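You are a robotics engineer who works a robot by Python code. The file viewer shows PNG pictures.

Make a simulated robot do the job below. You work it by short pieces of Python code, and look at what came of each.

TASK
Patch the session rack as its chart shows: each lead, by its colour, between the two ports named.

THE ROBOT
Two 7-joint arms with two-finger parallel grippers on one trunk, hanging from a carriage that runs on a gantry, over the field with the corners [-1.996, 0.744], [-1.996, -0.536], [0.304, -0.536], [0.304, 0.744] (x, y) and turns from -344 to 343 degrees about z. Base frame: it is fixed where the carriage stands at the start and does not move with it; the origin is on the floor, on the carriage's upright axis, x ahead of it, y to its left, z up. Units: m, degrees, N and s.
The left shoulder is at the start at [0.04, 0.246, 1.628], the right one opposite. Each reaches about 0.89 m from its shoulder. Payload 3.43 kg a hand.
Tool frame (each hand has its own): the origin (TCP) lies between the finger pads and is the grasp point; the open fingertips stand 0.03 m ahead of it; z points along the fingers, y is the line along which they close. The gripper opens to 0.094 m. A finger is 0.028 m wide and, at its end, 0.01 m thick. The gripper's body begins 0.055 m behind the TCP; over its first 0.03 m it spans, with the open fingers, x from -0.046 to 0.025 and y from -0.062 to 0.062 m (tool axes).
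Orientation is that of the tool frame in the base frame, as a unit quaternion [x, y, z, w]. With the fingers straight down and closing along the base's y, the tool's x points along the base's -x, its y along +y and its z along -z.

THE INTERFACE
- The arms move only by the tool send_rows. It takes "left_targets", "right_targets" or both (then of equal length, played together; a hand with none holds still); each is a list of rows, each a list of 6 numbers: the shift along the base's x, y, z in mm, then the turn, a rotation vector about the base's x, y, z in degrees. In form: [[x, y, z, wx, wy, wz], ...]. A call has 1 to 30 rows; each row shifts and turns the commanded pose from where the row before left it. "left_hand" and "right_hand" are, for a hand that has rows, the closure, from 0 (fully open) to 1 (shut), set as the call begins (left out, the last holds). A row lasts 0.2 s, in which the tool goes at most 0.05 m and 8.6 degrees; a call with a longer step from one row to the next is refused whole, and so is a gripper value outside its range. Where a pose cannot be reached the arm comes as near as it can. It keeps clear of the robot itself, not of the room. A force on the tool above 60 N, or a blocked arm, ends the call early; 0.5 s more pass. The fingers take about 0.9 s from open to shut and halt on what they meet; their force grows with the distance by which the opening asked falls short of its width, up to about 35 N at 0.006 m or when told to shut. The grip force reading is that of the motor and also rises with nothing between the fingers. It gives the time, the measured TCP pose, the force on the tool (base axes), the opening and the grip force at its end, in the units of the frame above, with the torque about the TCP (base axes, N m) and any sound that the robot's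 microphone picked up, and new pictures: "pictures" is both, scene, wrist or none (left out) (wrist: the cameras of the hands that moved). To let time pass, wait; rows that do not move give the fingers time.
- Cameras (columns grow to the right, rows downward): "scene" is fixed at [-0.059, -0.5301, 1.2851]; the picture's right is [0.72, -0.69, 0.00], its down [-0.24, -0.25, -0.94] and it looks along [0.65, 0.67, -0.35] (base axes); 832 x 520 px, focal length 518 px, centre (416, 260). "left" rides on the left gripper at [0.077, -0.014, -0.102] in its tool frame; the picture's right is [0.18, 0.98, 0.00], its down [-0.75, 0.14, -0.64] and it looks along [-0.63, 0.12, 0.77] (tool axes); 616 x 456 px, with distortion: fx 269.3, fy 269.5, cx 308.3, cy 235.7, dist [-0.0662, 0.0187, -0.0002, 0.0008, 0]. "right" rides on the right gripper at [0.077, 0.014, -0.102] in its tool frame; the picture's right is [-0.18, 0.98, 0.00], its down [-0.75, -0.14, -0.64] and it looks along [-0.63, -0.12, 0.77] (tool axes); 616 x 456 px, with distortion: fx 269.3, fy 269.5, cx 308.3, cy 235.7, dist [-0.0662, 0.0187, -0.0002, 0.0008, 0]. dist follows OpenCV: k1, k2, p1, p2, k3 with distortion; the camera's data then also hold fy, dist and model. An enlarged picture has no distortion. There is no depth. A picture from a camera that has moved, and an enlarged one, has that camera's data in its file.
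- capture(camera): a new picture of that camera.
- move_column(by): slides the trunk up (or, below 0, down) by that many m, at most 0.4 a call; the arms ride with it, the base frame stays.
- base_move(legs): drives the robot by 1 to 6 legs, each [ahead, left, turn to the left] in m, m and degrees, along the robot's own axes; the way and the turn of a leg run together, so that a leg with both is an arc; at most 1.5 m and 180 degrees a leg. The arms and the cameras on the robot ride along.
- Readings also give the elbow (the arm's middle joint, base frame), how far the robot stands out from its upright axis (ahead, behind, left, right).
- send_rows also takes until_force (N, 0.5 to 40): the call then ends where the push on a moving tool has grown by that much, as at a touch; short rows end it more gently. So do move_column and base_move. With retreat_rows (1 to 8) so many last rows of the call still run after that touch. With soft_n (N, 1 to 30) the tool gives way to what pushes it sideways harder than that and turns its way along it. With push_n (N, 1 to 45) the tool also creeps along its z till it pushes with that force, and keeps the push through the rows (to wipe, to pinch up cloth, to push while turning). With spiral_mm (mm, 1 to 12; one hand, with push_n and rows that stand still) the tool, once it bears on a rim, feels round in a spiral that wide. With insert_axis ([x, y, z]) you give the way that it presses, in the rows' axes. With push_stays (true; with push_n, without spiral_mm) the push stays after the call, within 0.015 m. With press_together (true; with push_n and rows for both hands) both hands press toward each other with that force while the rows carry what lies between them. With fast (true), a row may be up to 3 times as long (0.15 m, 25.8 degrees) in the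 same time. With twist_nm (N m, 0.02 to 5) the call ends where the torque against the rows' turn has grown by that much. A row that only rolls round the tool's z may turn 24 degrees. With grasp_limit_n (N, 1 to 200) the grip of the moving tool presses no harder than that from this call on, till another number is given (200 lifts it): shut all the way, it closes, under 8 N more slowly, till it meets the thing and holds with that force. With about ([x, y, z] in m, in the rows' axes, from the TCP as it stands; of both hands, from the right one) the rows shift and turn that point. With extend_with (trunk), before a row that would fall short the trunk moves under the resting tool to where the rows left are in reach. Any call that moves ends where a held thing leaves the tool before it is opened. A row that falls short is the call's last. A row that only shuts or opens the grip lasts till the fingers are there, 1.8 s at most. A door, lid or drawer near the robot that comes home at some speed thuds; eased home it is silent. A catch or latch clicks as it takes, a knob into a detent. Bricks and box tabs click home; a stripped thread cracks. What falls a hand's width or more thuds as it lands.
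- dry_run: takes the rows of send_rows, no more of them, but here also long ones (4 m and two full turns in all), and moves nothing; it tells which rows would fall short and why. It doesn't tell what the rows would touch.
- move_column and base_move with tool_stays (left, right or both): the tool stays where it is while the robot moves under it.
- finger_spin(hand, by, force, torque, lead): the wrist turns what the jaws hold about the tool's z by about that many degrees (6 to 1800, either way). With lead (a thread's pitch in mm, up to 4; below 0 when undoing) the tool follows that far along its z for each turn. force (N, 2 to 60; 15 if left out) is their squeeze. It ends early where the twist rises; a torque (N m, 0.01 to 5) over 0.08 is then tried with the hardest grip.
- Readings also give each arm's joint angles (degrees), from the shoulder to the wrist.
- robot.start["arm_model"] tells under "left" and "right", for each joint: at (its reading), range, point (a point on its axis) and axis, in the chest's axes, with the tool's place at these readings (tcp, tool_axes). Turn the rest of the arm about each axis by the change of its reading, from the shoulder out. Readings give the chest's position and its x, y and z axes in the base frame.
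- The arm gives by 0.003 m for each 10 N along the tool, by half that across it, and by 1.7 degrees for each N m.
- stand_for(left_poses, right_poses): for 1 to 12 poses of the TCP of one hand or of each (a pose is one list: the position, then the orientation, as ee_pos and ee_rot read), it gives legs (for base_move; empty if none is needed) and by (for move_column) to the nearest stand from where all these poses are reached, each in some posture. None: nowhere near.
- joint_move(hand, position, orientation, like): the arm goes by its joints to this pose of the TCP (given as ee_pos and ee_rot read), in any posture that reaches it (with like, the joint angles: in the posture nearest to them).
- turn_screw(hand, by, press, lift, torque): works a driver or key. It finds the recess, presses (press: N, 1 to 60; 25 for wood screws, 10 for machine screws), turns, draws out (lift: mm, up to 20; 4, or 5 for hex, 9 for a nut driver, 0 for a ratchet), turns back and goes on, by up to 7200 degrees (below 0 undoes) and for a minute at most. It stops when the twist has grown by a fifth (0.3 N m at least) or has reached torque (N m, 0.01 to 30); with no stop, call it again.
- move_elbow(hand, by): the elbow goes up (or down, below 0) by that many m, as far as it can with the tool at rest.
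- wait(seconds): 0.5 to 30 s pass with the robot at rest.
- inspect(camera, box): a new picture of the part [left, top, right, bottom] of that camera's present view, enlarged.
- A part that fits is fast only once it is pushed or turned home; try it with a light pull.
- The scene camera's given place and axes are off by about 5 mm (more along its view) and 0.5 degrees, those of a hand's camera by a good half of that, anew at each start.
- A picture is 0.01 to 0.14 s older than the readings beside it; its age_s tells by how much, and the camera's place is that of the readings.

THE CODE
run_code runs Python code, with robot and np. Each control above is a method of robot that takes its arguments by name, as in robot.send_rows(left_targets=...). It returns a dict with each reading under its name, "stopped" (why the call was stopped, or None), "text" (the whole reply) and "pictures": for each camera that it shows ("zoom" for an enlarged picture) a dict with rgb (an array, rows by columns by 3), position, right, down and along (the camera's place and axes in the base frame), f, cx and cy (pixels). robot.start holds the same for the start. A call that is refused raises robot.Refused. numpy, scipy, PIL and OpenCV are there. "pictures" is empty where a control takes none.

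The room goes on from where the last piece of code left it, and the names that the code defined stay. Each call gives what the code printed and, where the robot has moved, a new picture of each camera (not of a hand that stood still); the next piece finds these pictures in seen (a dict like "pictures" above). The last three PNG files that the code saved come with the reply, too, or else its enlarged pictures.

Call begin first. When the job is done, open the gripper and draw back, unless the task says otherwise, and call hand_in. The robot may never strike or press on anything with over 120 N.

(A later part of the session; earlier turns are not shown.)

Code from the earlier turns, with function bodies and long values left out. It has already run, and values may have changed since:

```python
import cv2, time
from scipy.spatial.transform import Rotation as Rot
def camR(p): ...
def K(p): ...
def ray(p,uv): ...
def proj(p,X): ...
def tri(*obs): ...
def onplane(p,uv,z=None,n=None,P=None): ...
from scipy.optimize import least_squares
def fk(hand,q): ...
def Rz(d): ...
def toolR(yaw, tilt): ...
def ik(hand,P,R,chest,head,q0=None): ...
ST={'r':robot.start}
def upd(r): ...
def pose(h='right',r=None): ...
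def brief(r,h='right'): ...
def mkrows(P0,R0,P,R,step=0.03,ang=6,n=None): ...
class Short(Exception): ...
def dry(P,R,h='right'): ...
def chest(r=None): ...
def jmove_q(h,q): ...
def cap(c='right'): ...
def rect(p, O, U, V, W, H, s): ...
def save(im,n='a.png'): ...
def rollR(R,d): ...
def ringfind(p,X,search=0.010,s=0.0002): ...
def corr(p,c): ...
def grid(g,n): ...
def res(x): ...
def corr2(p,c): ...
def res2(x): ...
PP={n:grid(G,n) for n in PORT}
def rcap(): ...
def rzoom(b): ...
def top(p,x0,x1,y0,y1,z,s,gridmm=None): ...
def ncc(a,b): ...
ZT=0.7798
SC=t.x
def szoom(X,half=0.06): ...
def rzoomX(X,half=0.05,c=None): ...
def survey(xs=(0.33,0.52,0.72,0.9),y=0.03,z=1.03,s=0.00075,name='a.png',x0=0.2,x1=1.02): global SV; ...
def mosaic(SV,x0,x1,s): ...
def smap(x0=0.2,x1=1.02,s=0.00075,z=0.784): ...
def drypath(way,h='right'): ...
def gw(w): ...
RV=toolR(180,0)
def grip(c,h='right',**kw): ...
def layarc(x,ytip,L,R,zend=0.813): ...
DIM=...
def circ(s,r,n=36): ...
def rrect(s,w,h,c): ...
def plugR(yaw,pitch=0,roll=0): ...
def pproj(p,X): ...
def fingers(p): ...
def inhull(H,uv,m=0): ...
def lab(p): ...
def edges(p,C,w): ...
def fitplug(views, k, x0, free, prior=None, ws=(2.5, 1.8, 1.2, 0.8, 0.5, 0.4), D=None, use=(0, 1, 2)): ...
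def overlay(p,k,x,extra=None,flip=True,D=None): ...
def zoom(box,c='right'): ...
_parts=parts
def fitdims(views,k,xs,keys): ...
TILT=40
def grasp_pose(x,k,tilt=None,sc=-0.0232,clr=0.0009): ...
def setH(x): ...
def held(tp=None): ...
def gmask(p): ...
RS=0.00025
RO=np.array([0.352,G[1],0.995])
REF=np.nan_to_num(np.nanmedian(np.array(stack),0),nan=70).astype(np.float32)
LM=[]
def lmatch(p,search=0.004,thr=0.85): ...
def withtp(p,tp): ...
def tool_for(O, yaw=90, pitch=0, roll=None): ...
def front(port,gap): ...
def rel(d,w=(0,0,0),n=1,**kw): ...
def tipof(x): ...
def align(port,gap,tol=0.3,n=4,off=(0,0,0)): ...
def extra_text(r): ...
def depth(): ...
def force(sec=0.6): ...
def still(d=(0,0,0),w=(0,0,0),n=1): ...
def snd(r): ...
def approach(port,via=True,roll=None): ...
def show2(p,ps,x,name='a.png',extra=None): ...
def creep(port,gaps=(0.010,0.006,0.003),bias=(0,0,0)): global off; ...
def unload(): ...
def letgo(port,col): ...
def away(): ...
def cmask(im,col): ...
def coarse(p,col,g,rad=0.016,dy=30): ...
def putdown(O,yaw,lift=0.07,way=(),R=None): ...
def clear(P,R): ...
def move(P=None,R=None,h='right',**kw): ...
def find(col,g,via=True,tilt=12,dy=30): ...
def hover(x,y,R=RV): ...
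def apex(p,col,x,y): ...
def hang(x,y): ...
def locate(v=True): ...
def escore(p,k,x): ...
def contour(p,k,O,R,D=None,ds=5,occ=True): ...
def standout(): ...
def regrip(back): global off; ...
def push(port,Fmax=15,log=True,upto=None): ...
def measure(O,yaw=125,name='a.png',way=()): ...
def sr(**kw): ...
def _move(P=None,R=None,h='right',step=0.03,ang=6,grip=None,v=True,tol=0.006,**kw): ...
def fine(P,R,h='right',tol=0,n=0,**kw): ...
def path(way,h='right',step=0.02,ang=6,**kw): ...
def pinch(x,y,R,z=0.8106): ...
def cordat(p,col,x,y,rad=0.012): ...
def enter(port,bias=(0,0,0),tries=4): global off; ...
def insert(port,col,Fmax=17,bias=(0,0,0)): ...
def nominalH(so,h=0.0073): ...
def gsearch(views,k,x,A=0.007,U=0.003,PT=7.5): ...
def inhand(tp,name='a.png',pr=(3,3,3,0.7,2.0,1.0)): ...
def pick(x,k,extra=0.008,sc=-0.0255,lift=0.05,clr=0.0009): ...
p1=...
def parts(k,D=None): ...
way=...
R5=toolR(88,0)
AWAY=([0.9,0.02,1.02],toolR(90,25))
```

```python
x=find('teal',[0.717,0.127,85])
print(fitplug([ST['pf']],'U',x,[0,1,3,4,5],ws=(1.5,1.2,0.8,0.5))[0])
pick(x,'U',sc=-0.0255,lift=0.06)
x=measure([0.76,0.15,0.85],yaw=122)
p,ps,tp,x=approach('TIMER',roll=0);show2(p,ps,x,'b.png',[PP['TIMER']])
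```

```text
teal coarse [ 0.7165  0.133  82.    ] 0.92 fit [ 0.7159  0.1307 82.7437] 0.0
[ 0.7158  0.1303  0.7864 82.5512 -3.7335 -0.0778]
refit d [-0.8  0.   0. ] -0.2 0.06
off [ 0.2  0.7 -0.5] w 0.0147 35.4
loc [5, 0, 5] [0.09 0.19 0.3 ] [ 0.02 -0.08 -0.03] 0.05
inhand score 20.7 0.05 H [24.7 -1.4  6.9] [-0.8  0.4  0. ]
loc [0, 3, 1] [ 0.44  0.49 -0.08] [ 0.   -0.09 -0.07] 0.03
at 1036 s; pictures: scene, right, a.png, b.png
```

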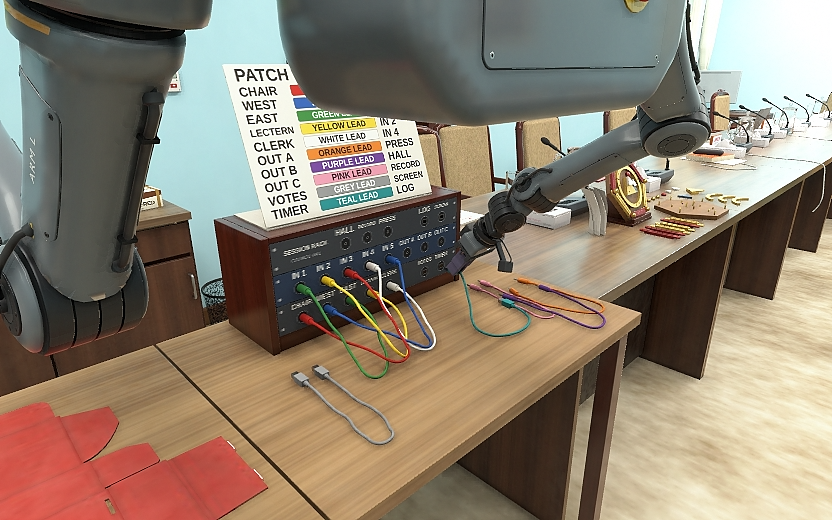

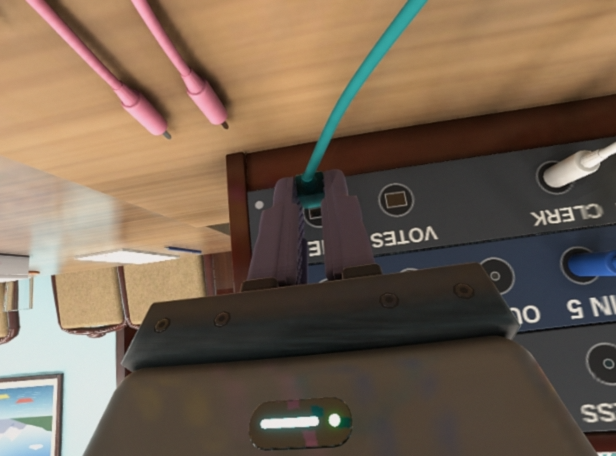

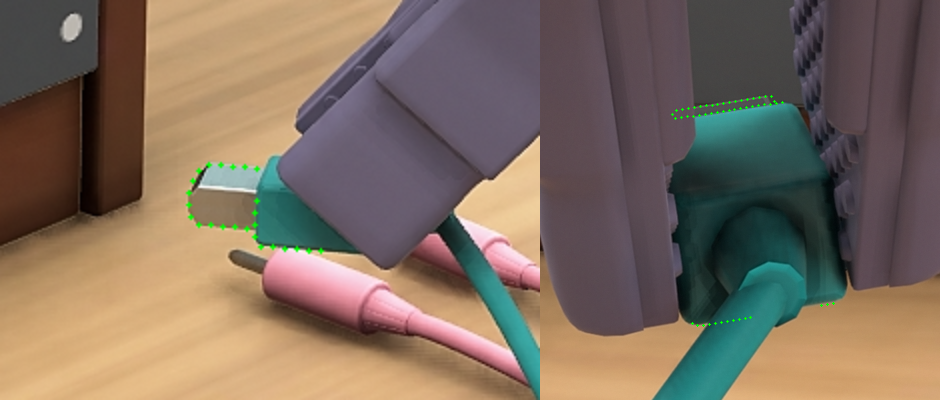

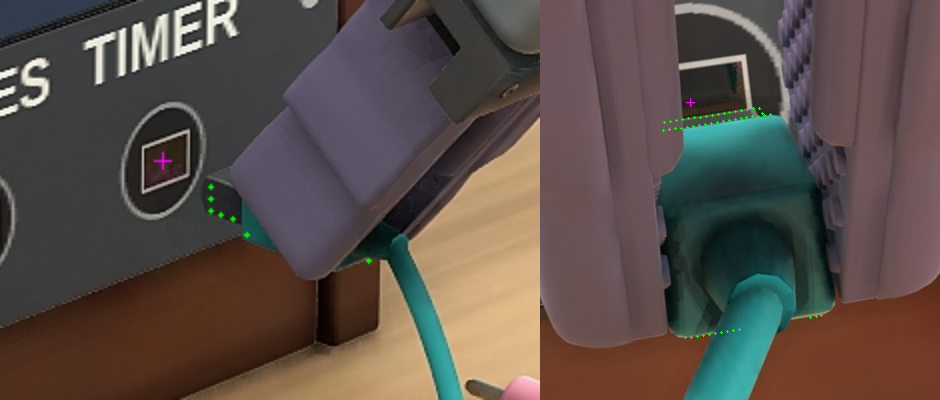

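```python
LM0=list(LM)
gx=cv2.Sobel(cv2.GaussianBlur(REF,(0,0),2),cv2.CV_32F,1,0);gy=cv2.Sobel(cv2.GaussianBlur(REF,(0,0),2),cv2.CV_32F,0,1)
for n,X in PP.items():
    cands=[(X+[dx,0,0.0275],0.0065,0.0075) for dx in (-0.021,-0.0105,0,0.0105,0.021)]+[(X+[dx,0,dz],0.0055,0.0055) for dx in(-0.0095,0.0095) for dz in(-0.0095,0.0095)]
    for Y,a,b in cands:
        u,v=int((Y[0]-RO[0])/RS),int((RO[2]-Y[2])/RS);A,B=int(a/RS),int(b/RS)
        if v-B<0:continue
        g=np.c_[gx[v-B:v+B,u-A:u+A].ravel(),gy[v-B:v+B,u-A:u+A].ravel()];ev=np.linalg.eigvalsh(g.T@g/len(g))
        if Y[2]-X[2]>0.02 and ev[0]>600:LM.append((Y,a,b))
print(len(LM0),len(LM))
def fit3(views,k,x,ws=(0.7,0.5,0.4)):
    piv=np.array([-0.02,0,0])
    def app(x,v):
        R=plugR(*x[3:]);R2=R@plugR(0,v[2]);O=x[:3]+R@(piv+[v[0]/1000,0,v[1]/1000])-R2@piv;e=Rot.from_matrix(R2).as_euler('ZYX',degrees=True);return np.r_[O,e[0],-e[1],e[2]]
    for wmm in ws:
        dat=[]
        for p in views:
            ppm=p['f']/np.linalg.norm(x[:3]-p['position'])/1000;C=contour(p,k,x[:3],plugR(*x[3:]),ds=max(2,ppm*0.6))
            d,g=edges(p,C,max(2,int(round(wmm*ppm))));n=np.array([c[2] for c in C])
            dat.append((p,np.array([c[0] for c in C]),np.array([c[1] for c in C])+n*d[:,None],n,np.clip(g/15,0,1),ppm))
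        def f(v):
            y=app(x,v);R=plugR(*y[3:]);return np.concatenate([((pproj(p,X@R.T+y[:3])-tg)*n).sum(1)/ppm*wt for p,X,tg,n,wt,ppm in dat]+[np.array(v)*[0.1,0.1,0.15]])
        s=least_squares(f,np.zeros(3),loss='cauchy',f_scale=0.2);x=app(x,s.x)
    return x,float(np.median(abs(s.fun)))
def inhand(tp,name='a.png'):
    k=ST['k'];x=held(tp);p=withtp(rzoomX(x[:3]-plugR(*x[3:])[:,0]*0.008,0.03),tp);ps=szoom(x[:3],0.07);ps['tp']=tp
    x0,sc=gsearch([p,ps],k,x);x0,sc=gsearch([p,ps],k,x0,A=0.0018,U=0.0012,PT=2.5);x1,e=fit3([p,ps],k,x0)
    P,Rt=tp;ST['H']=(Rt.T@(x1[:3]-P),Rt.T@plugR(*x1[3:]));print('inhand score',round(sc,1),round(e,2),'H',(toolR(0,TILT)@(ST['H'][0]-[0.014,0,0.03])*1000).round(1),Rot.from_matrix(toolR(0,TILT)@ST['H'][1]).as_euler('ZYX',degrees=True).round(1))
    show2(p,ps,x1,name);return x1
def nominalH(so,h=0.0073):
    T=toolR(0,TILT);return (T.T@np.array([so,-0.0003,h])+[0.014,0,0.03],T.T@Rz(-0.3))
ST['H']=nominalH(0.0245,0.0068)
x=measure([0.76,0.15,0.85],yaw=122,way=[(ST['C'][0]+[0,-0.04,0],ST['C'][1])])
p,ps,tp,x=approach('TIMER',roll=0);show2(p,ps,x,'b.png',[PP['TIMER']])
```

```text
89 154
loc [9, 0, 9] [ 0.48 -0.4  -0.23] [-0.05 -0.01 -0.07] 0.18
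inhand score 20.8 0.04 H [24.4 -0.3  7.2] [-0.3  0.4 -0. ]
loc [0, 14, 4] [-0.12  1.02 -0.42] [ 0.07 -0.09 -0.16] 0.05
at 1042 s; pictures: scene, a.png, b.png
```

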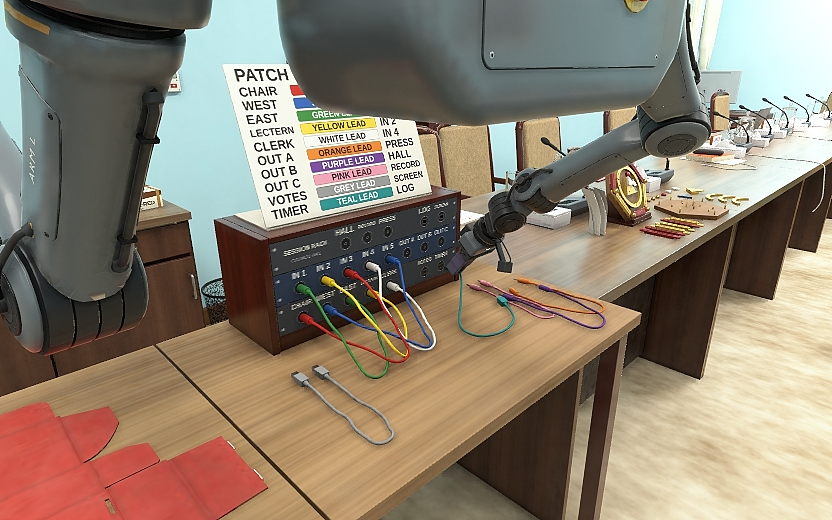

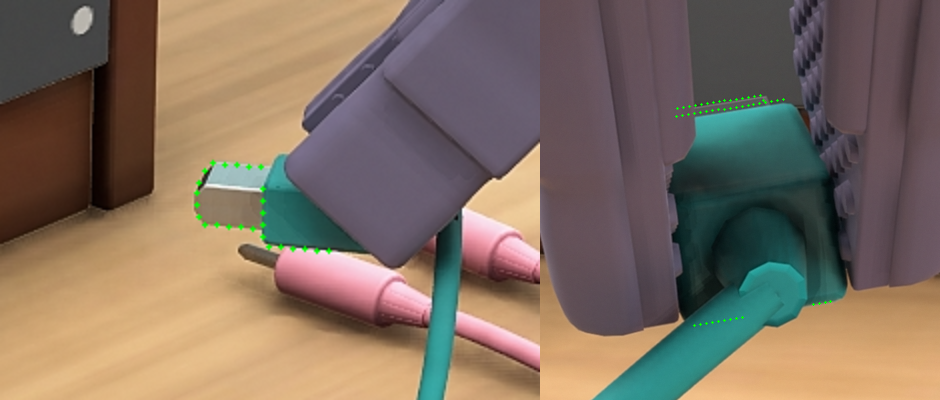

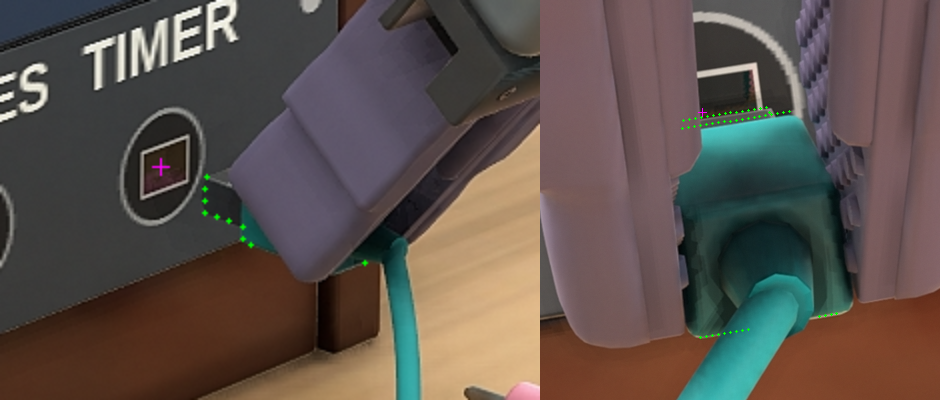

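```python
def recal(apply=True):
    global SC
    Z=[zoom(b,'scene') for b in ([275,235,385,335],[335,210,445,300],[390,195,475,285])]
    ob=[lmatch(corr(p,SC),thr=0.8) for p in Z]
    def f(c,reg=True):
        e=[(pproj(corr(p,c),np.array([o[0] for o in O]))-np.array([o[1] for o in O])).ravel() for p,O in zip(Z,ob) if O]
        return np.concatenate(e+([(c-SC)[:3]*100,(c-SC)[3:]*100] if reg else []))
    e0=f(SC,False).reshape(-1,2);t=least_squares(f,SC,x_scale=[1e-3]*6,loss='soft_l1',f_scale=0.5)
    print('recal',[len(o) for o in ob],'before px',np.median(e0,0).round(2),e0.std(0).round(2),'after',np.median(abs(t.fun)).round(2),((t.x-SC)[:3]*1000).round(2),np.degrees((t.x-SC)[3:]).round(3))
    if apply:SC=t.x
recal()
print(insert('TIMER','teal'))
```

```text
recal [70, 92, 74] before px [-0.03 -0.06] [0.1  0.07] after 0.04 [-0.32  0.38  0.42] [0.02  0.014 0.016]
pre [0.07 3.35 0.36] [89.7  0.3  0. ]
entry [-0.5  1.1 -0.1] [ 0.3  0.1 -0.4]
entry [-0.2  1.7 -0.1] [ 1.1 -2.6  0. ]
entry [ 0.   4.2 -0.1] [ 0.8 -2.9  0.2]
(6.4, 0, -7, 4) (6.3, 2, -6, 1) (7.3, 0, -7, 1) (7.8, 0, -10, 0) (7.6, 0, -12, 2) (11.9, 2, -8, 0, 'heard: snap') (13.5, 0, -10, -1) (13.5, 1, -11, -3) (13.6, -1, -15, 3)
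teal TIMER seat mm [ 0.  -0.3 -0.1] [89.9 -0.3]
True
at 1069 s; pictures: scene, right, c.png
```

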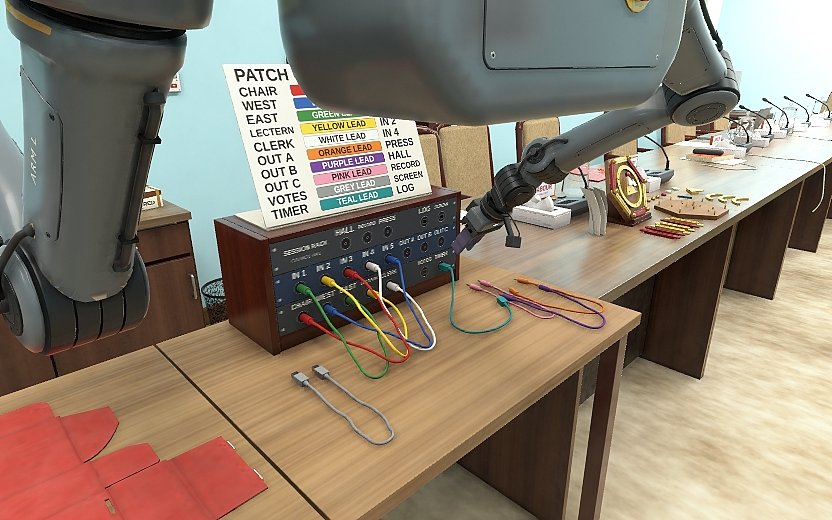

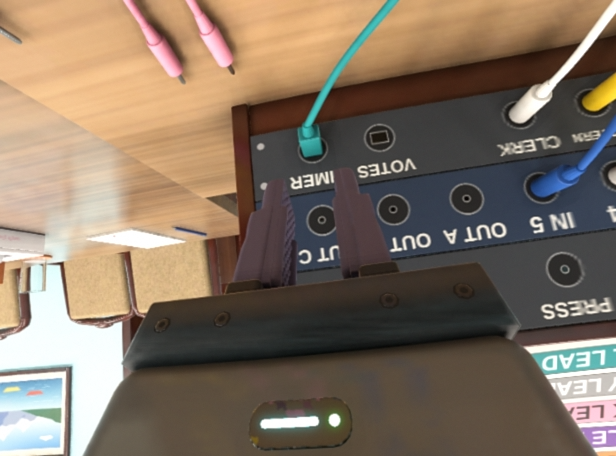

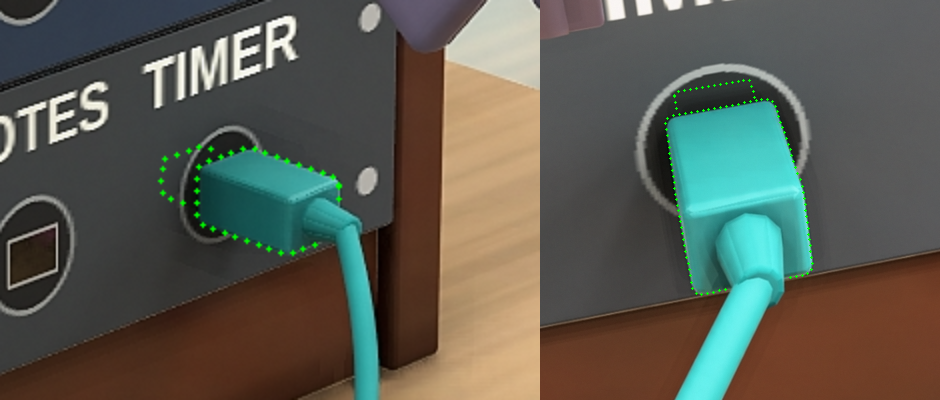

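```python
move([0.75,0.08,1.02],toolR(90,30),v=False);move([0.40,0.06,1.0],toolR(90,25),v=False)
x=find('grey',[0.329,0.173,89])
pick(x,'U',sc=-0.02,lift=0.07)
putdown([0.61,-0.01],80,lift=0.05,way=[tool_for([0.34,0.06,0.90],85),tool_for([0.45,0.0,0.90],70)])
move([0.62,-0.02,0.98],toolR(90,30),v=False);away();save(smap(),'b.png')
```

```text
clock: 1074.6
left_ee_pos: [-0.0832, 0.4455, 1.2037]
left_ee_rot: [0.67, -0.512, -0.428, -0.326]
left_contact_force: [0.0, 0.0, -0.2]
left_moment: [-0.02, 0.02, -0.02]
left_gripper_width: 0.094
left_grasp_force: 0.1
left_joint angles: [23.8, 7.0, 7.4, 97.3, 9.5, -56.8, -1.9]
left_elbow: [0.0119, -0.0399, 1.1229]
right_ee_pos: [0.4788, 0.0652, 1.0048]
right_ee_rot: [-0.688, 0.69, 0.16, 0.158]
right_contact_force: [-0.6, 0.0, -0.1]
right_moment: [-0.03, 0.01, 0.01]
right_gripper_width: 0.0257
right_grasp_force: 0.1
right_joint angles: [54.5, 45.5, -90.6, 133.6, -84.2, -61.8, 173.1]
right_elbow: [0.7673, -0.012, 1.2652]
right hand out of reach, approached as far as the arm can: row 10 (row 10: joint 5, 7 at its end (1 is at the shoulder); short by 0.019 m and 0.0 degrees)
right joints allow a turn about the tool's z of: [0.0, -360.0]
trunk travel left (down, up): [-0.568, 0.213]
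robot x, y, heading: [0.3004, -0.2512, 88.5]
stands out: [0.734, 0.094, 0.463, 0.532]
chest position: [0.2966, -0.2506, 1.4162]
chest axes: [[0.0264, 0.9997, -0.0004], [-0.9997, 0.0264, -0.0002], [-0.0002, 0.0004, 1.0]]
Traceback (most recent call last):
  File "code86", line 2, in <module>
    move([0.75,0.08,1.02],toolR(90,30),v=False);move([0.40,0.06,1.0],toolR(90,25),v=False)
                                                ~~~~^^^^^^^^^^^^^^^^^^^^^^^^^^^^^^^^^^^^^^
  File "code41", line 11, in move
    return _move(P,R,h=h,**kw)
  File "code56", line 26, in _move
    print(r['text']);raise Short()
                     ^^^^^^^^^^^^^
Short
at 1075 s; pictures: scene, right
```

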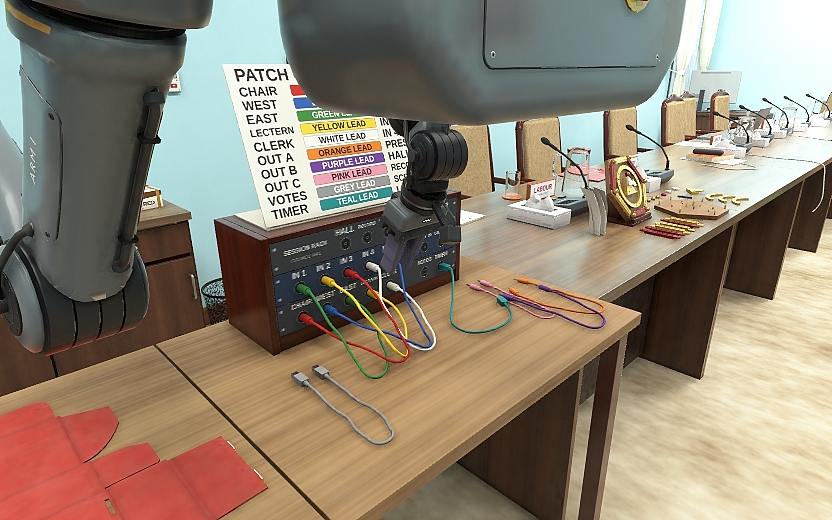

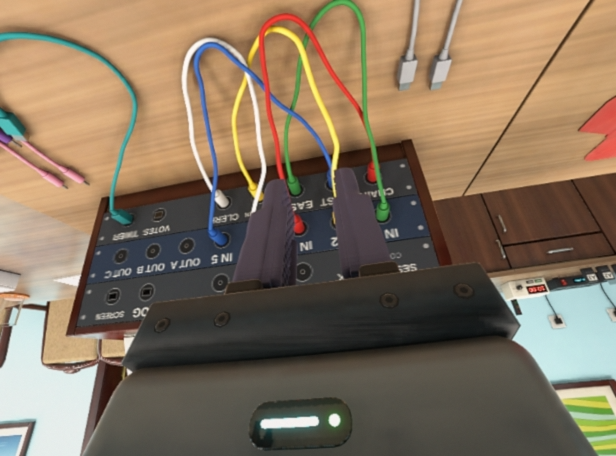

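```python
r=upd(robot.move_column(by=0.06));ST['C']=pose()
if drypath([([0.48,0.07,0.99],toolR(90,35)),([0.38,0.08,0.98],toolR(90,30)),([0.33,0.15,0.97],toolR(89,12))]):
    move([0.48,0.07,0.99],toolR(90,35),v=False);move([0.38,0.08,0.98],toolR(90,30),v=False)
    x=find('grey',[0.329,0.173,89])
    pick(x,'U',sc=-0.02,lift=0.07)
    putdown([0.61,-0.01],80,lift=0.05,way=[tool_for([0.34,0.06,0.90],85),tool_for([0.45,0.0,0.90],70)])
    move([0.62,-0.02,0.98],toolR(90,30),v=False);away();save(smap(),'b.png')
```

```text
4 every row is in reach
grey coarse [ 0.3295  0.173  89.    ] 0.94 fit [ 0.3291  0.1739 89.3511] 0.0
refit d [2.  0.8 0. ] 0.6 0.05
off [ 1.1  0.7 -0.4] w 0.015 34.8
at 1106 s; pictures: scene, right, left, a.png, b.png
```

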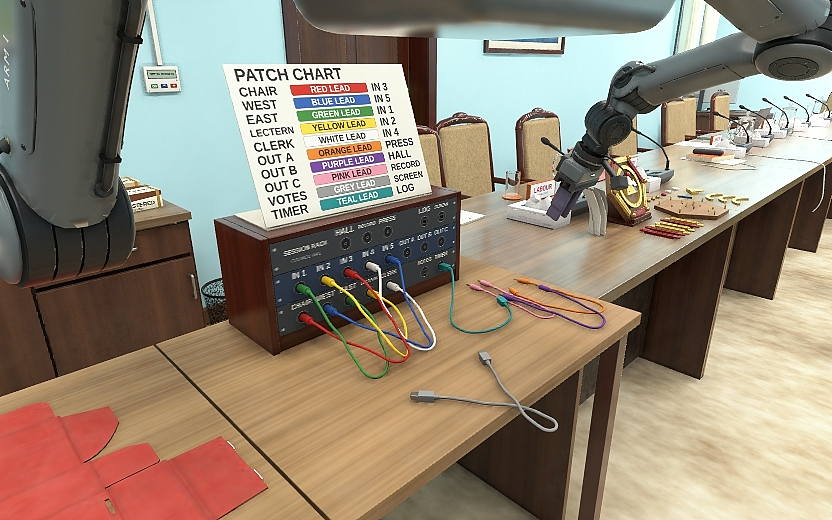

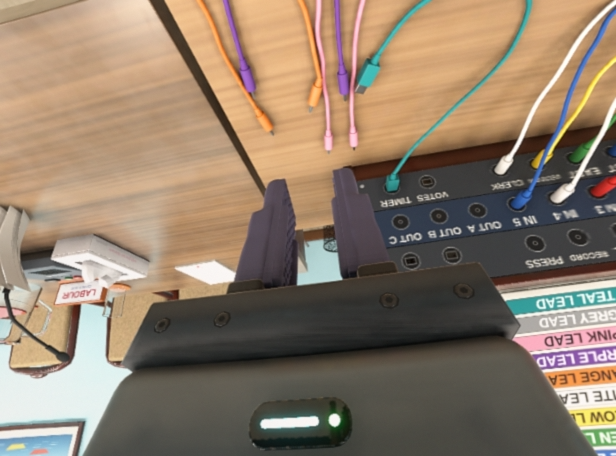

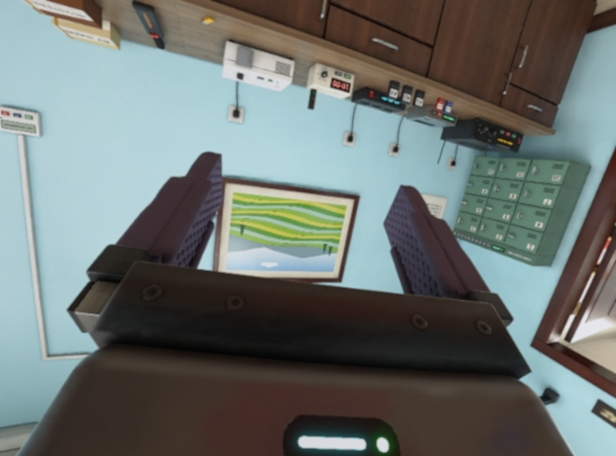

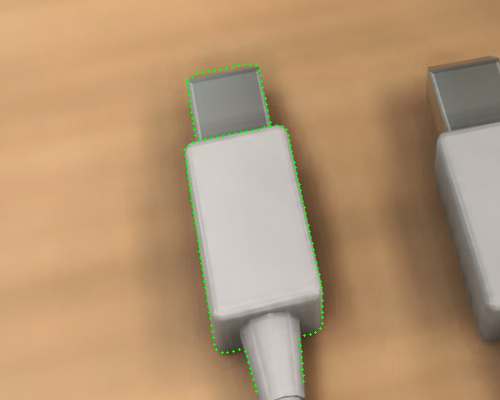

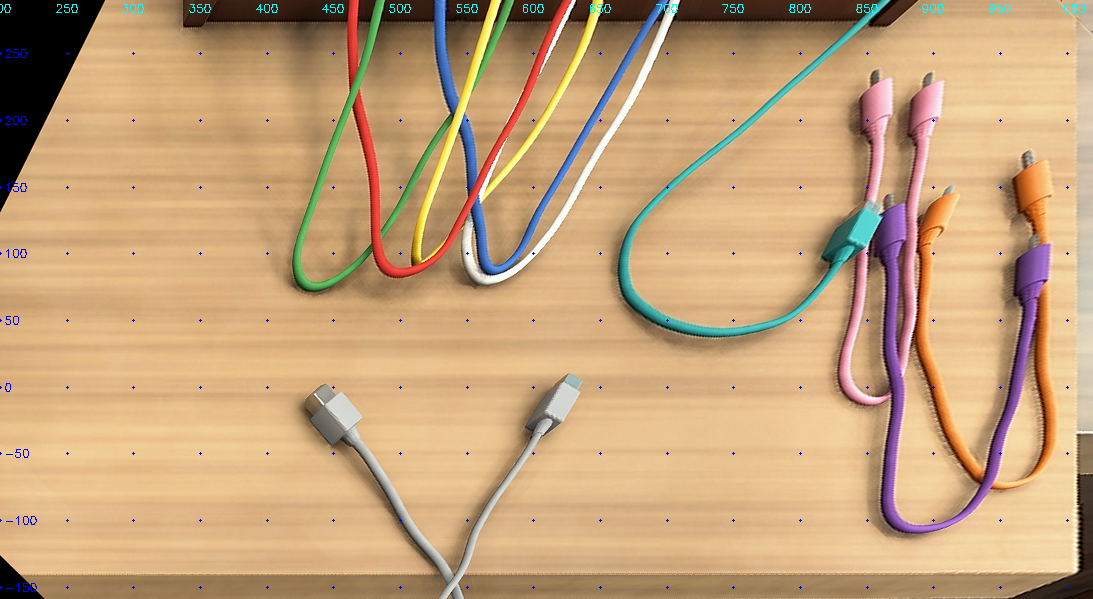

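```python
move([0.6,0.0,0.98],toolR(110,25),v=False)
x=find('grey',[0.438,-0.014,125])
print(fitplug([ST['pf']],'U',x,[0,1,3,4,5],ws=(1.5,1.2,0.8,0.5))[0])
pick(x,'U',sc=-0.0255,lift=0.12)
x=measure([0.72,0.14,0.86],yaw=122,way=[tool_for([0.53,0.04,0.93],115),tool_for([0.66,0.08,0.92],115)])
p,ps,tp,x=approach('VOTES',roll=0);show2(p,ps,x,'b.png',[PP['VOTES']])
```

```text
grey coarse [  0.441   -0.0165 128.    ] 0.92 fit [  0.4396  -0.016  129.8898] 0.0
[  0.4399  -0.0162   0.7864 129.1847  -4.1883  -1.4199]
refit d [1.8 0.2 0. ] 0.5 0.02
off [0.6 0.  0.3] w 0.0147 35.0
loc [13, 6, 18] [-0.8  -0.06  0.71] [ 0.05 -0.06  0.05] 0.05
inhand score 20.1 0.1 H [23.6 -0.3  6.7] [-0.3  1.2 -0. ]
loc [3, 9, 3] [-0.24  0.02 -0.23] [-0.05 -0.03 -0.01] 0.03
at 1128 s; pictures: scene, right, a.png, b.png
```

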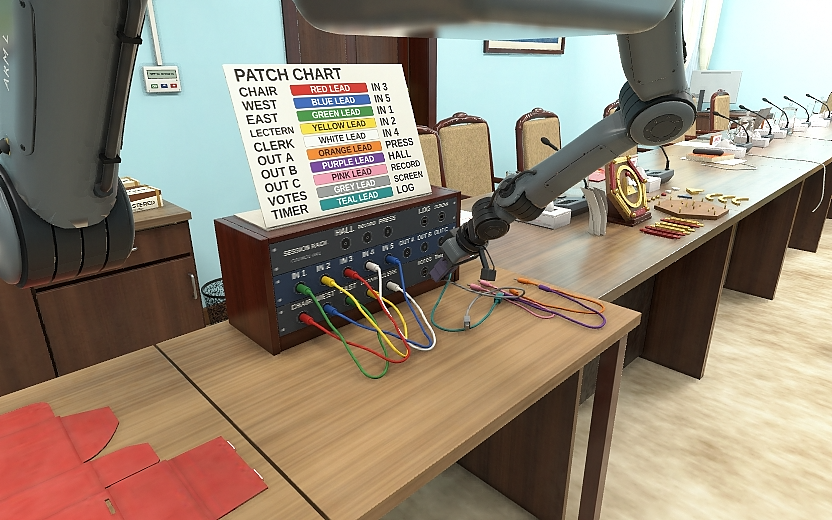

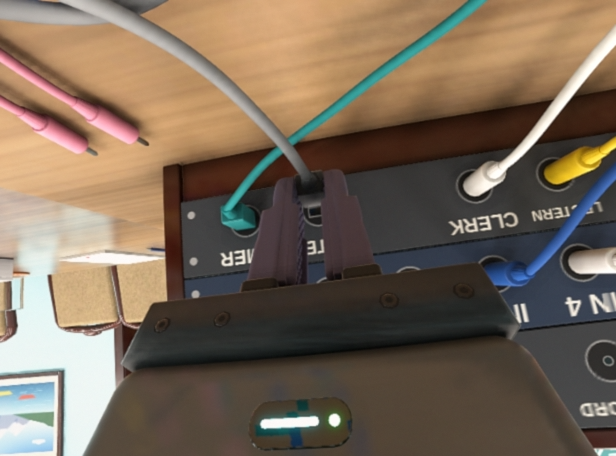

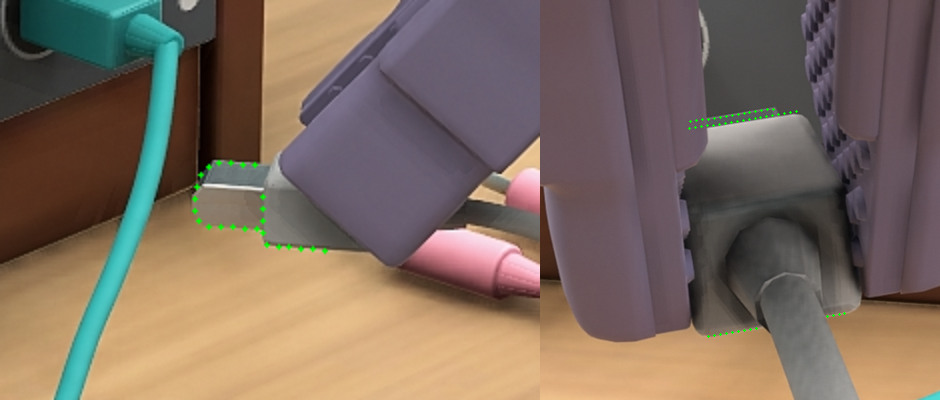

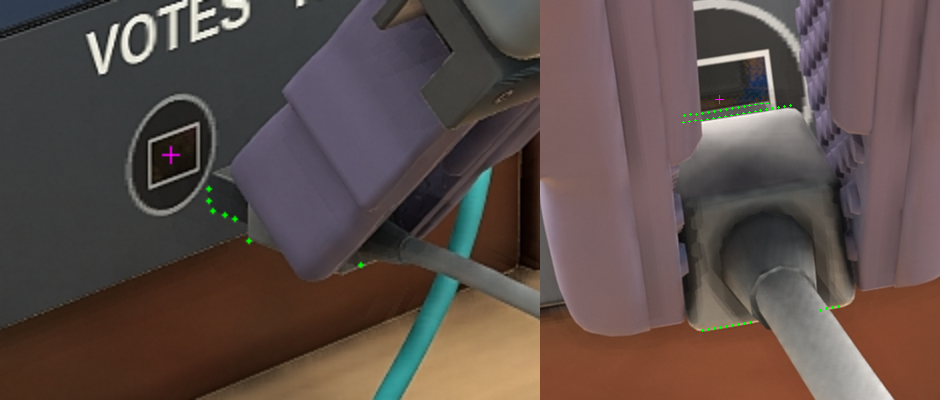

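```python
save(zoom([420,235,560,345],'scene')['rgb'],'a.png')
```

```text
at 1128 s; pictures: a.png
```

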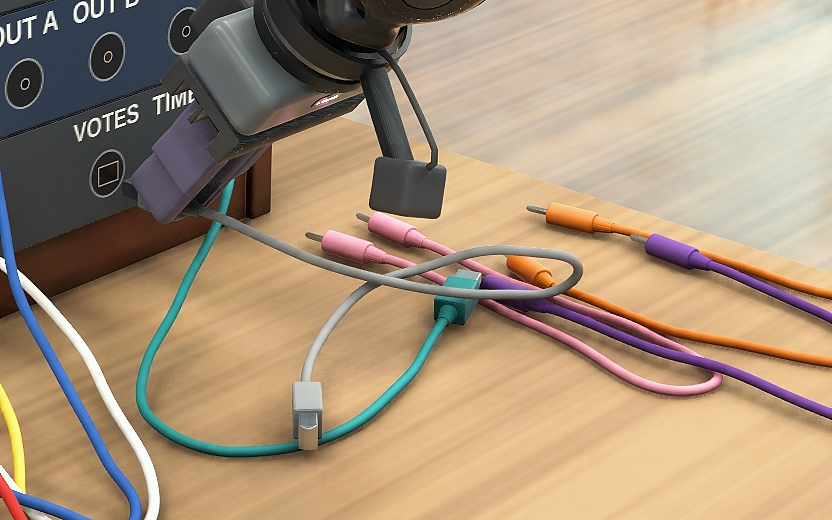

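```python
if insert('VOTES','grey'):
    away();save(smap(x0=0.55,s=0.0006),'b.png')
```

```text
pre [0.39 3.03 0.12] [90.  -0.2 -0.2]
entry [-0.   3.2 -0.1] [ 2.7 -0.6  0.1]
(3.2, 2, -5, 3) (6.7, 0, -5, 3) (8.0, 0, -8, 1) (8.3, 1, -8, 2) (8.3, 1, -9, 0) (9.0, 0, -12, 2) (11.4, 0, -9, -1) (14.4, 0, -9, 0, 'heard: snap') (14.5, 0, -12, 0)
grey VOTES seat mm [ 0.  -0.3 -0.1] [90.2 -0.1]
at 1154 s; pictures: scene, right, c.png, b.png
```

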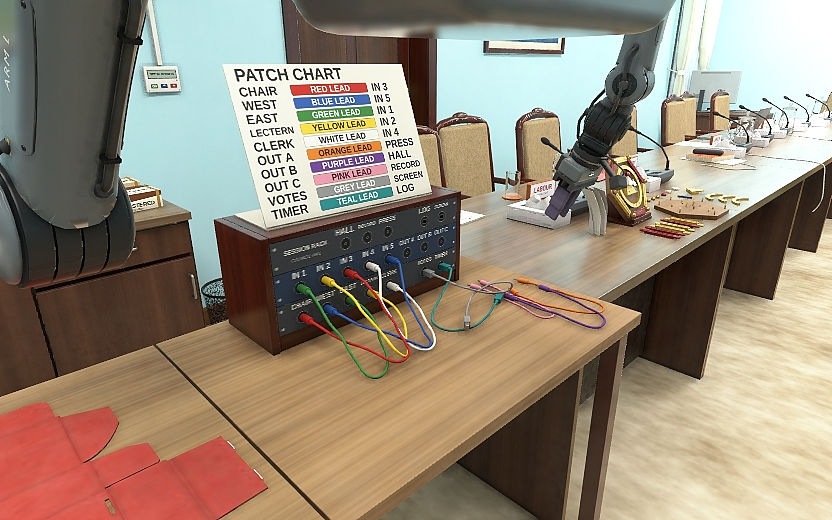

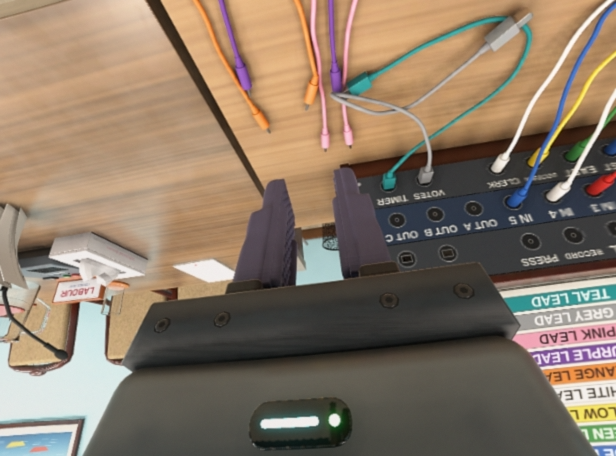

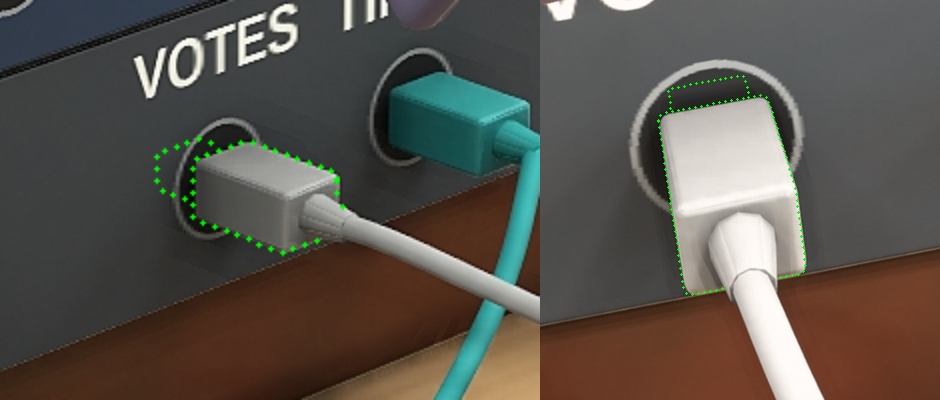

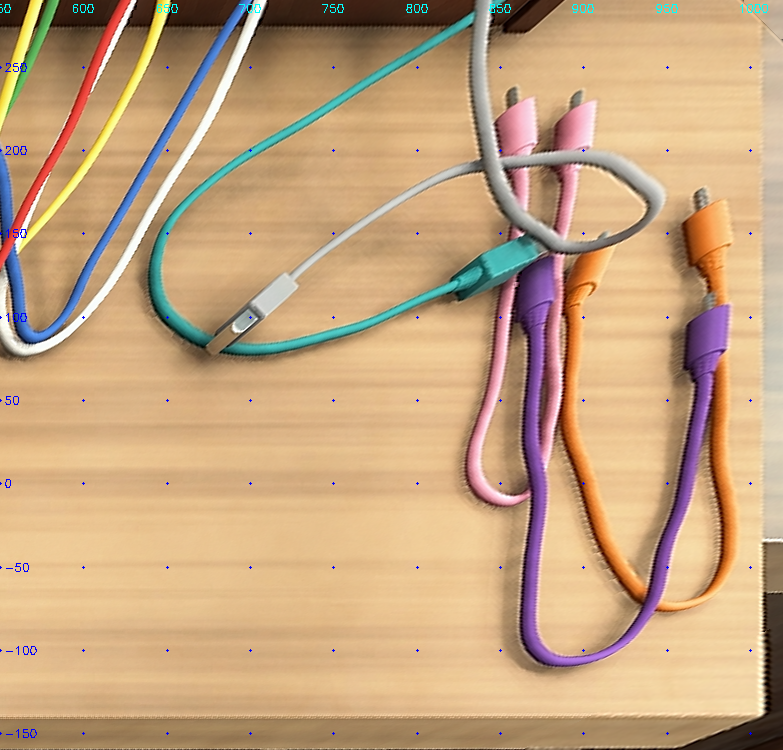

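```python
move([0.75,0.08,1.0],toolR(70,10),v=False);move([0.72,0.115,0.92],toolR(50,0),v=False,grip=gw(0.03))
p1=rzoomX([0.69,0.09,0.79],0.06);ps=szoom([0.69,0.09,0.79],0.07)
save(np.hstack([top(p1,0.64,0.76,0.04,0.16,0.79,0.0003,20)[:399],ps['rgb'][60:459,166:666]]),'a.png')
print(tri((p1,pproj(p1,np.array([[0.69,0.09,0.79]]))[0]),(ps,pproj(ps,np.array([[0.69,0.09,0.79]]))[0])))
```

```text
clock: 1156.4
left_ee_pos: [-0.0839, 0.4461, 1.2649]
left_ee_rot: [0.669, -0.511, -0.428, -0.327]
left_contact_force: [-0.2, 0.1, -0.5]
left_moment: [-0.01, 0.01, 0.03]
left_gripper_width: 0.094
left_grasp_force: 0.1
left_joint angles: [24.1, 7.1, 7.3, 97.5, 9.5, -57.3, -1.9]
left_elbow: [0.0108, -0.0373, 1.1775]
right_ee_pos: [0.7483, 0.0832, 0.9995]
right_ee_rot: [-0.567, 0.819, 0.05, 0.071]
right_contact_force: [0.5, 0.4, -0.1]
right_moment: [0.0, 0.0, -0.02]
right_gripper_width: 0.0297
right_grasp_force: 0.1
right_joint angles: [-65.8, 127.5, 1.9, 113.0, -16.2, -15.7, 151.5]
right_elbow: [0.8175, -0.0212, 1.5273]
right hand out of reach, approached as far as the arm can: row 1 (row 1: joint 1 at its end (1 is at the shoulder); short by 0.02 m and 5.0 degrees)
right joints allow a turn about the tool's z of: [20.0, -320.0]
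trunk travel left (down, up): [-0.628, 0.153]
robot x, y, heading: [0.3004, -0.2511, 88.5]
stands out: [0.734, 0.094, 0.463, 0.595]
chest position: [0.2976, -0.2499, 1.4733]
chest axes: [[0.0262, 0.9997, 0.0001], [-0.9997, 0.0262, 0.0001], [0.0001, -0.0001, 1.0]]
Traceback (most recent call last):
  File "code91", line 2, in <module>
    move([0.75,0.08,1.0],toolR(70,10),v=False);move([0.72,0.115,0.92],toolR(50,0),v=False,grip=gw(0.03))
                                               ~~~~^^^^^^^^^^^^^^^^^^^^^^^^^^^^^^^^^^^^^^^^^^^^^^^^^^^^^
  File "code41", line 11, in move
    return _move(P,R,h=h,**kw)
  File "code56", line 26, in _move
    print(r['text']);raise Short()
                     ^^^^^^^^^^^^^
Short
at 1156 s; pictures: scene, right
```

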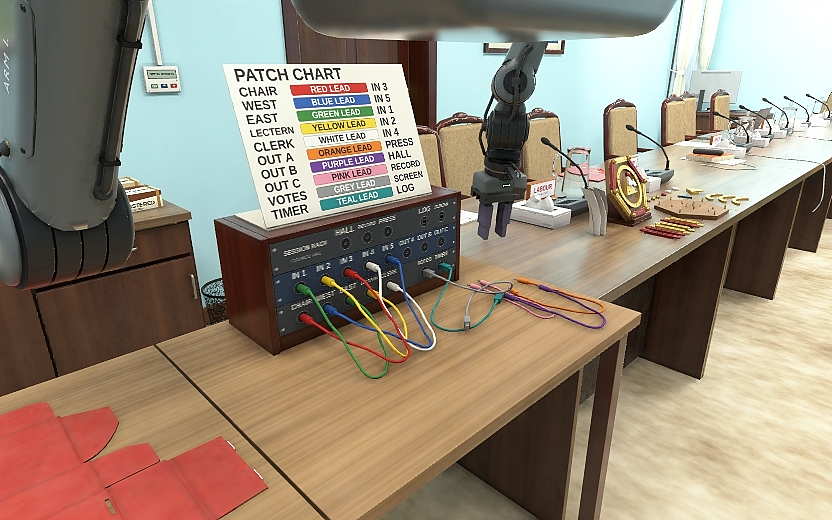

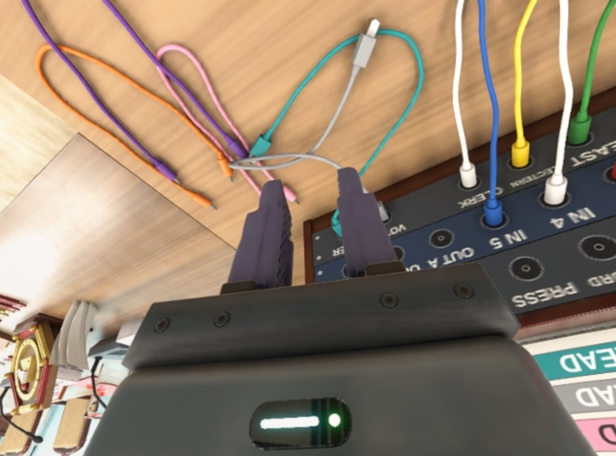

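```python
def reposture(P=(0.85,-0.08,1.02),R=toolR(90,25),q0=(5,25,-5,85,0,-70,0)):
    c,Rc=chest();hd=ST['r']['robot x, y, heading'][2]
    best=None
    for s0 in (q0,(-10,20,20,90,-40,-60,20),(10,35,-30,90,-20,-55,50)):
        q,e,mg,pts=ik('right',P,R,c,hd,q0=s0)
        if e<1 and (best is None or mg>best[1]):best=(q,mg)
    print('to',best[0].round(0),round(best[1]))
    r=upd(robot.joint_move(hand='right',position=list(map(float,P)),orientation=list(Rot.from_matrix(R).as_quat()),like=list(best[0])));ST['C']=pose();brief(r);print(r['right_joint angles'])
if drypath([AWAY,([0.88,-0.1,1.05],toolR(90,25))]):
    move(*AWAY,v=False);move([0.88,-0.1,1.05],toolR(90,25),v=False)
    reposture([0.85,-0.06,1.02])
```

```text
4 every row is in reach
to [ -2. 107. -79. 116.  16.  -9.  89.] 28
right pos [ 0.851  -0.0603  1.0197] F [0.8, 0.1, 0.0] M [0.01, -0.02, -0.05] w 0.0297 g 0.1 stop None
[-1.9, 107.3, -78.8, 116.5, 16.5, -9.7, 89.1]
at 1162 s; pictures: scene, right
```

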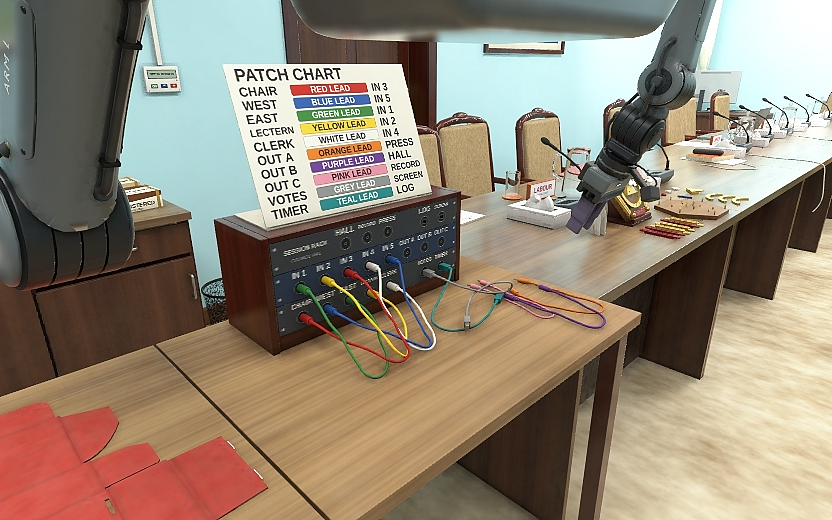

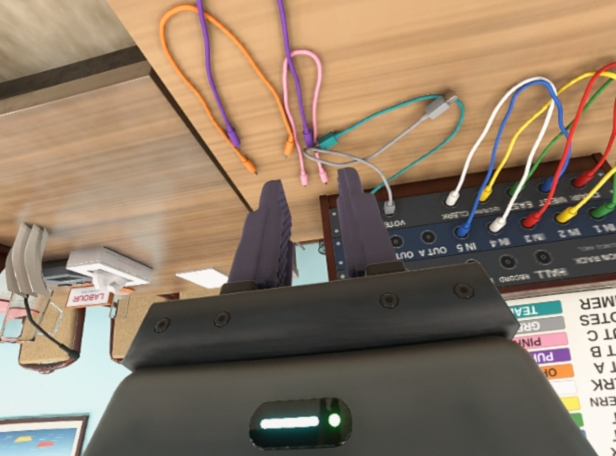

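```python
R5=toolR(222,0)
way=[([0.78,0.0,1.0],toolR(160,8)),([0.69,0.085,0.97],R5),([0.69,0.085,0.90],R5)]
if drypath(way+[([0.70,0.10,0.815],R5),([0.68,0.06,0.88],R5),([0.6,-0.05,0.85],toolR(200,0))]):
    for w in way:move(*w,v=False,grip=gw(0.03))
    p1=rzoomX([0.69,0.09,0.79],0.06);ps=szoom([0.69,0.09,0.79],0.07)
    x,sc=coarse(p1,'grey',[0.69,0.09,225]);print(x,sc)
    x[5]=90;x[2]=ZT+0.011;x[4]=-10
    y=fitplug([p1,ps],'U',x,[0,1,2,3,4,5],ws=(4,3,2.5,1.8,1.2,0.8,0.5));print(y);y=y[0]
    save(np.hstack([overlay(p1,'U',y)[28:428,58:558],overlay(ps,'U',y)[60:460,166:666]]),'a.png')
```

```text
11 every row is in reach
[  0.6785   0.083    0.7864 222.       0.       0.    ] 0.8637655377388
(array([  0.6793,   0.0834,   0.7931, 221.5054,  -1.1235,  90.1513]), 0.06358436886814303, 330)
at 1168 s; pictures: scene, right, a.png
```

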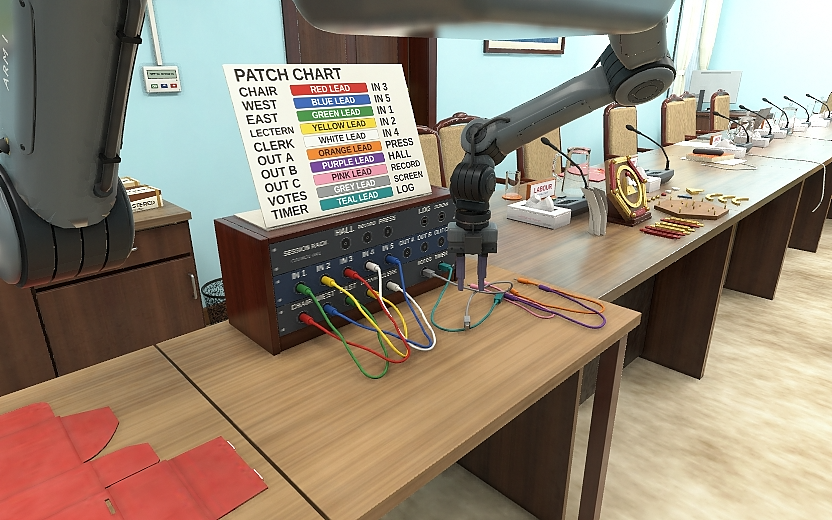

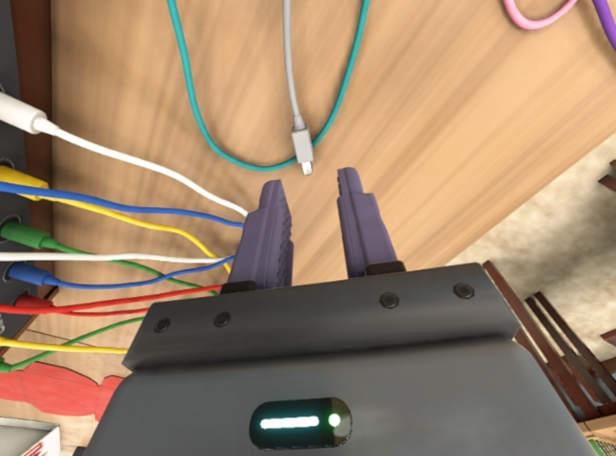

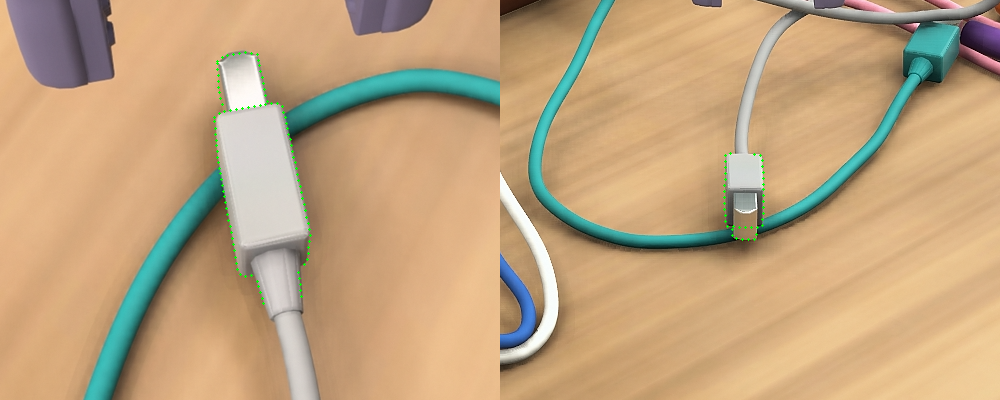

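```python
c=y[:3]+plugR(y[3])[:,0]*-0.015;R5=toolR(y[3],0)
move([c[0],c[1],0.84],R5,grip=gw(0.022),v=False)
r=move([c[0],c[1],0.8175],R5,step=0.004,until_force=3,v=False)
grip(1.0,grasp_limit_n=200);r=grip(1.0);brief(r)
assert 0.010<r['right_gripper_width']<0.014
path([([c[0],c[1],0.87],R5),([0.66,0.02,0.89],toolR(225,0)),([0.635,-0.04,0.88],toolR(225,0))],step=0.01,ang=4)
save(zoom([400,235,580,400],'scene')['rgb'],'a.png');brief(ST['r'])
```

```text
right pos [0.6885 0.093  0.8181] F [0.1, 0.7, 0.6] M [0.0, -0.01, -0.02] w 0.0119 g 35.1 stop None
right pos [ 0.6343 -0.0407  0.879 ] F [-0.3, 0.1, -0.7] M [-0.01, -0.01, 0.0] w 0.0119 g 34.9 stop None
at 1177 s; pictures: scene, right, a.png
```

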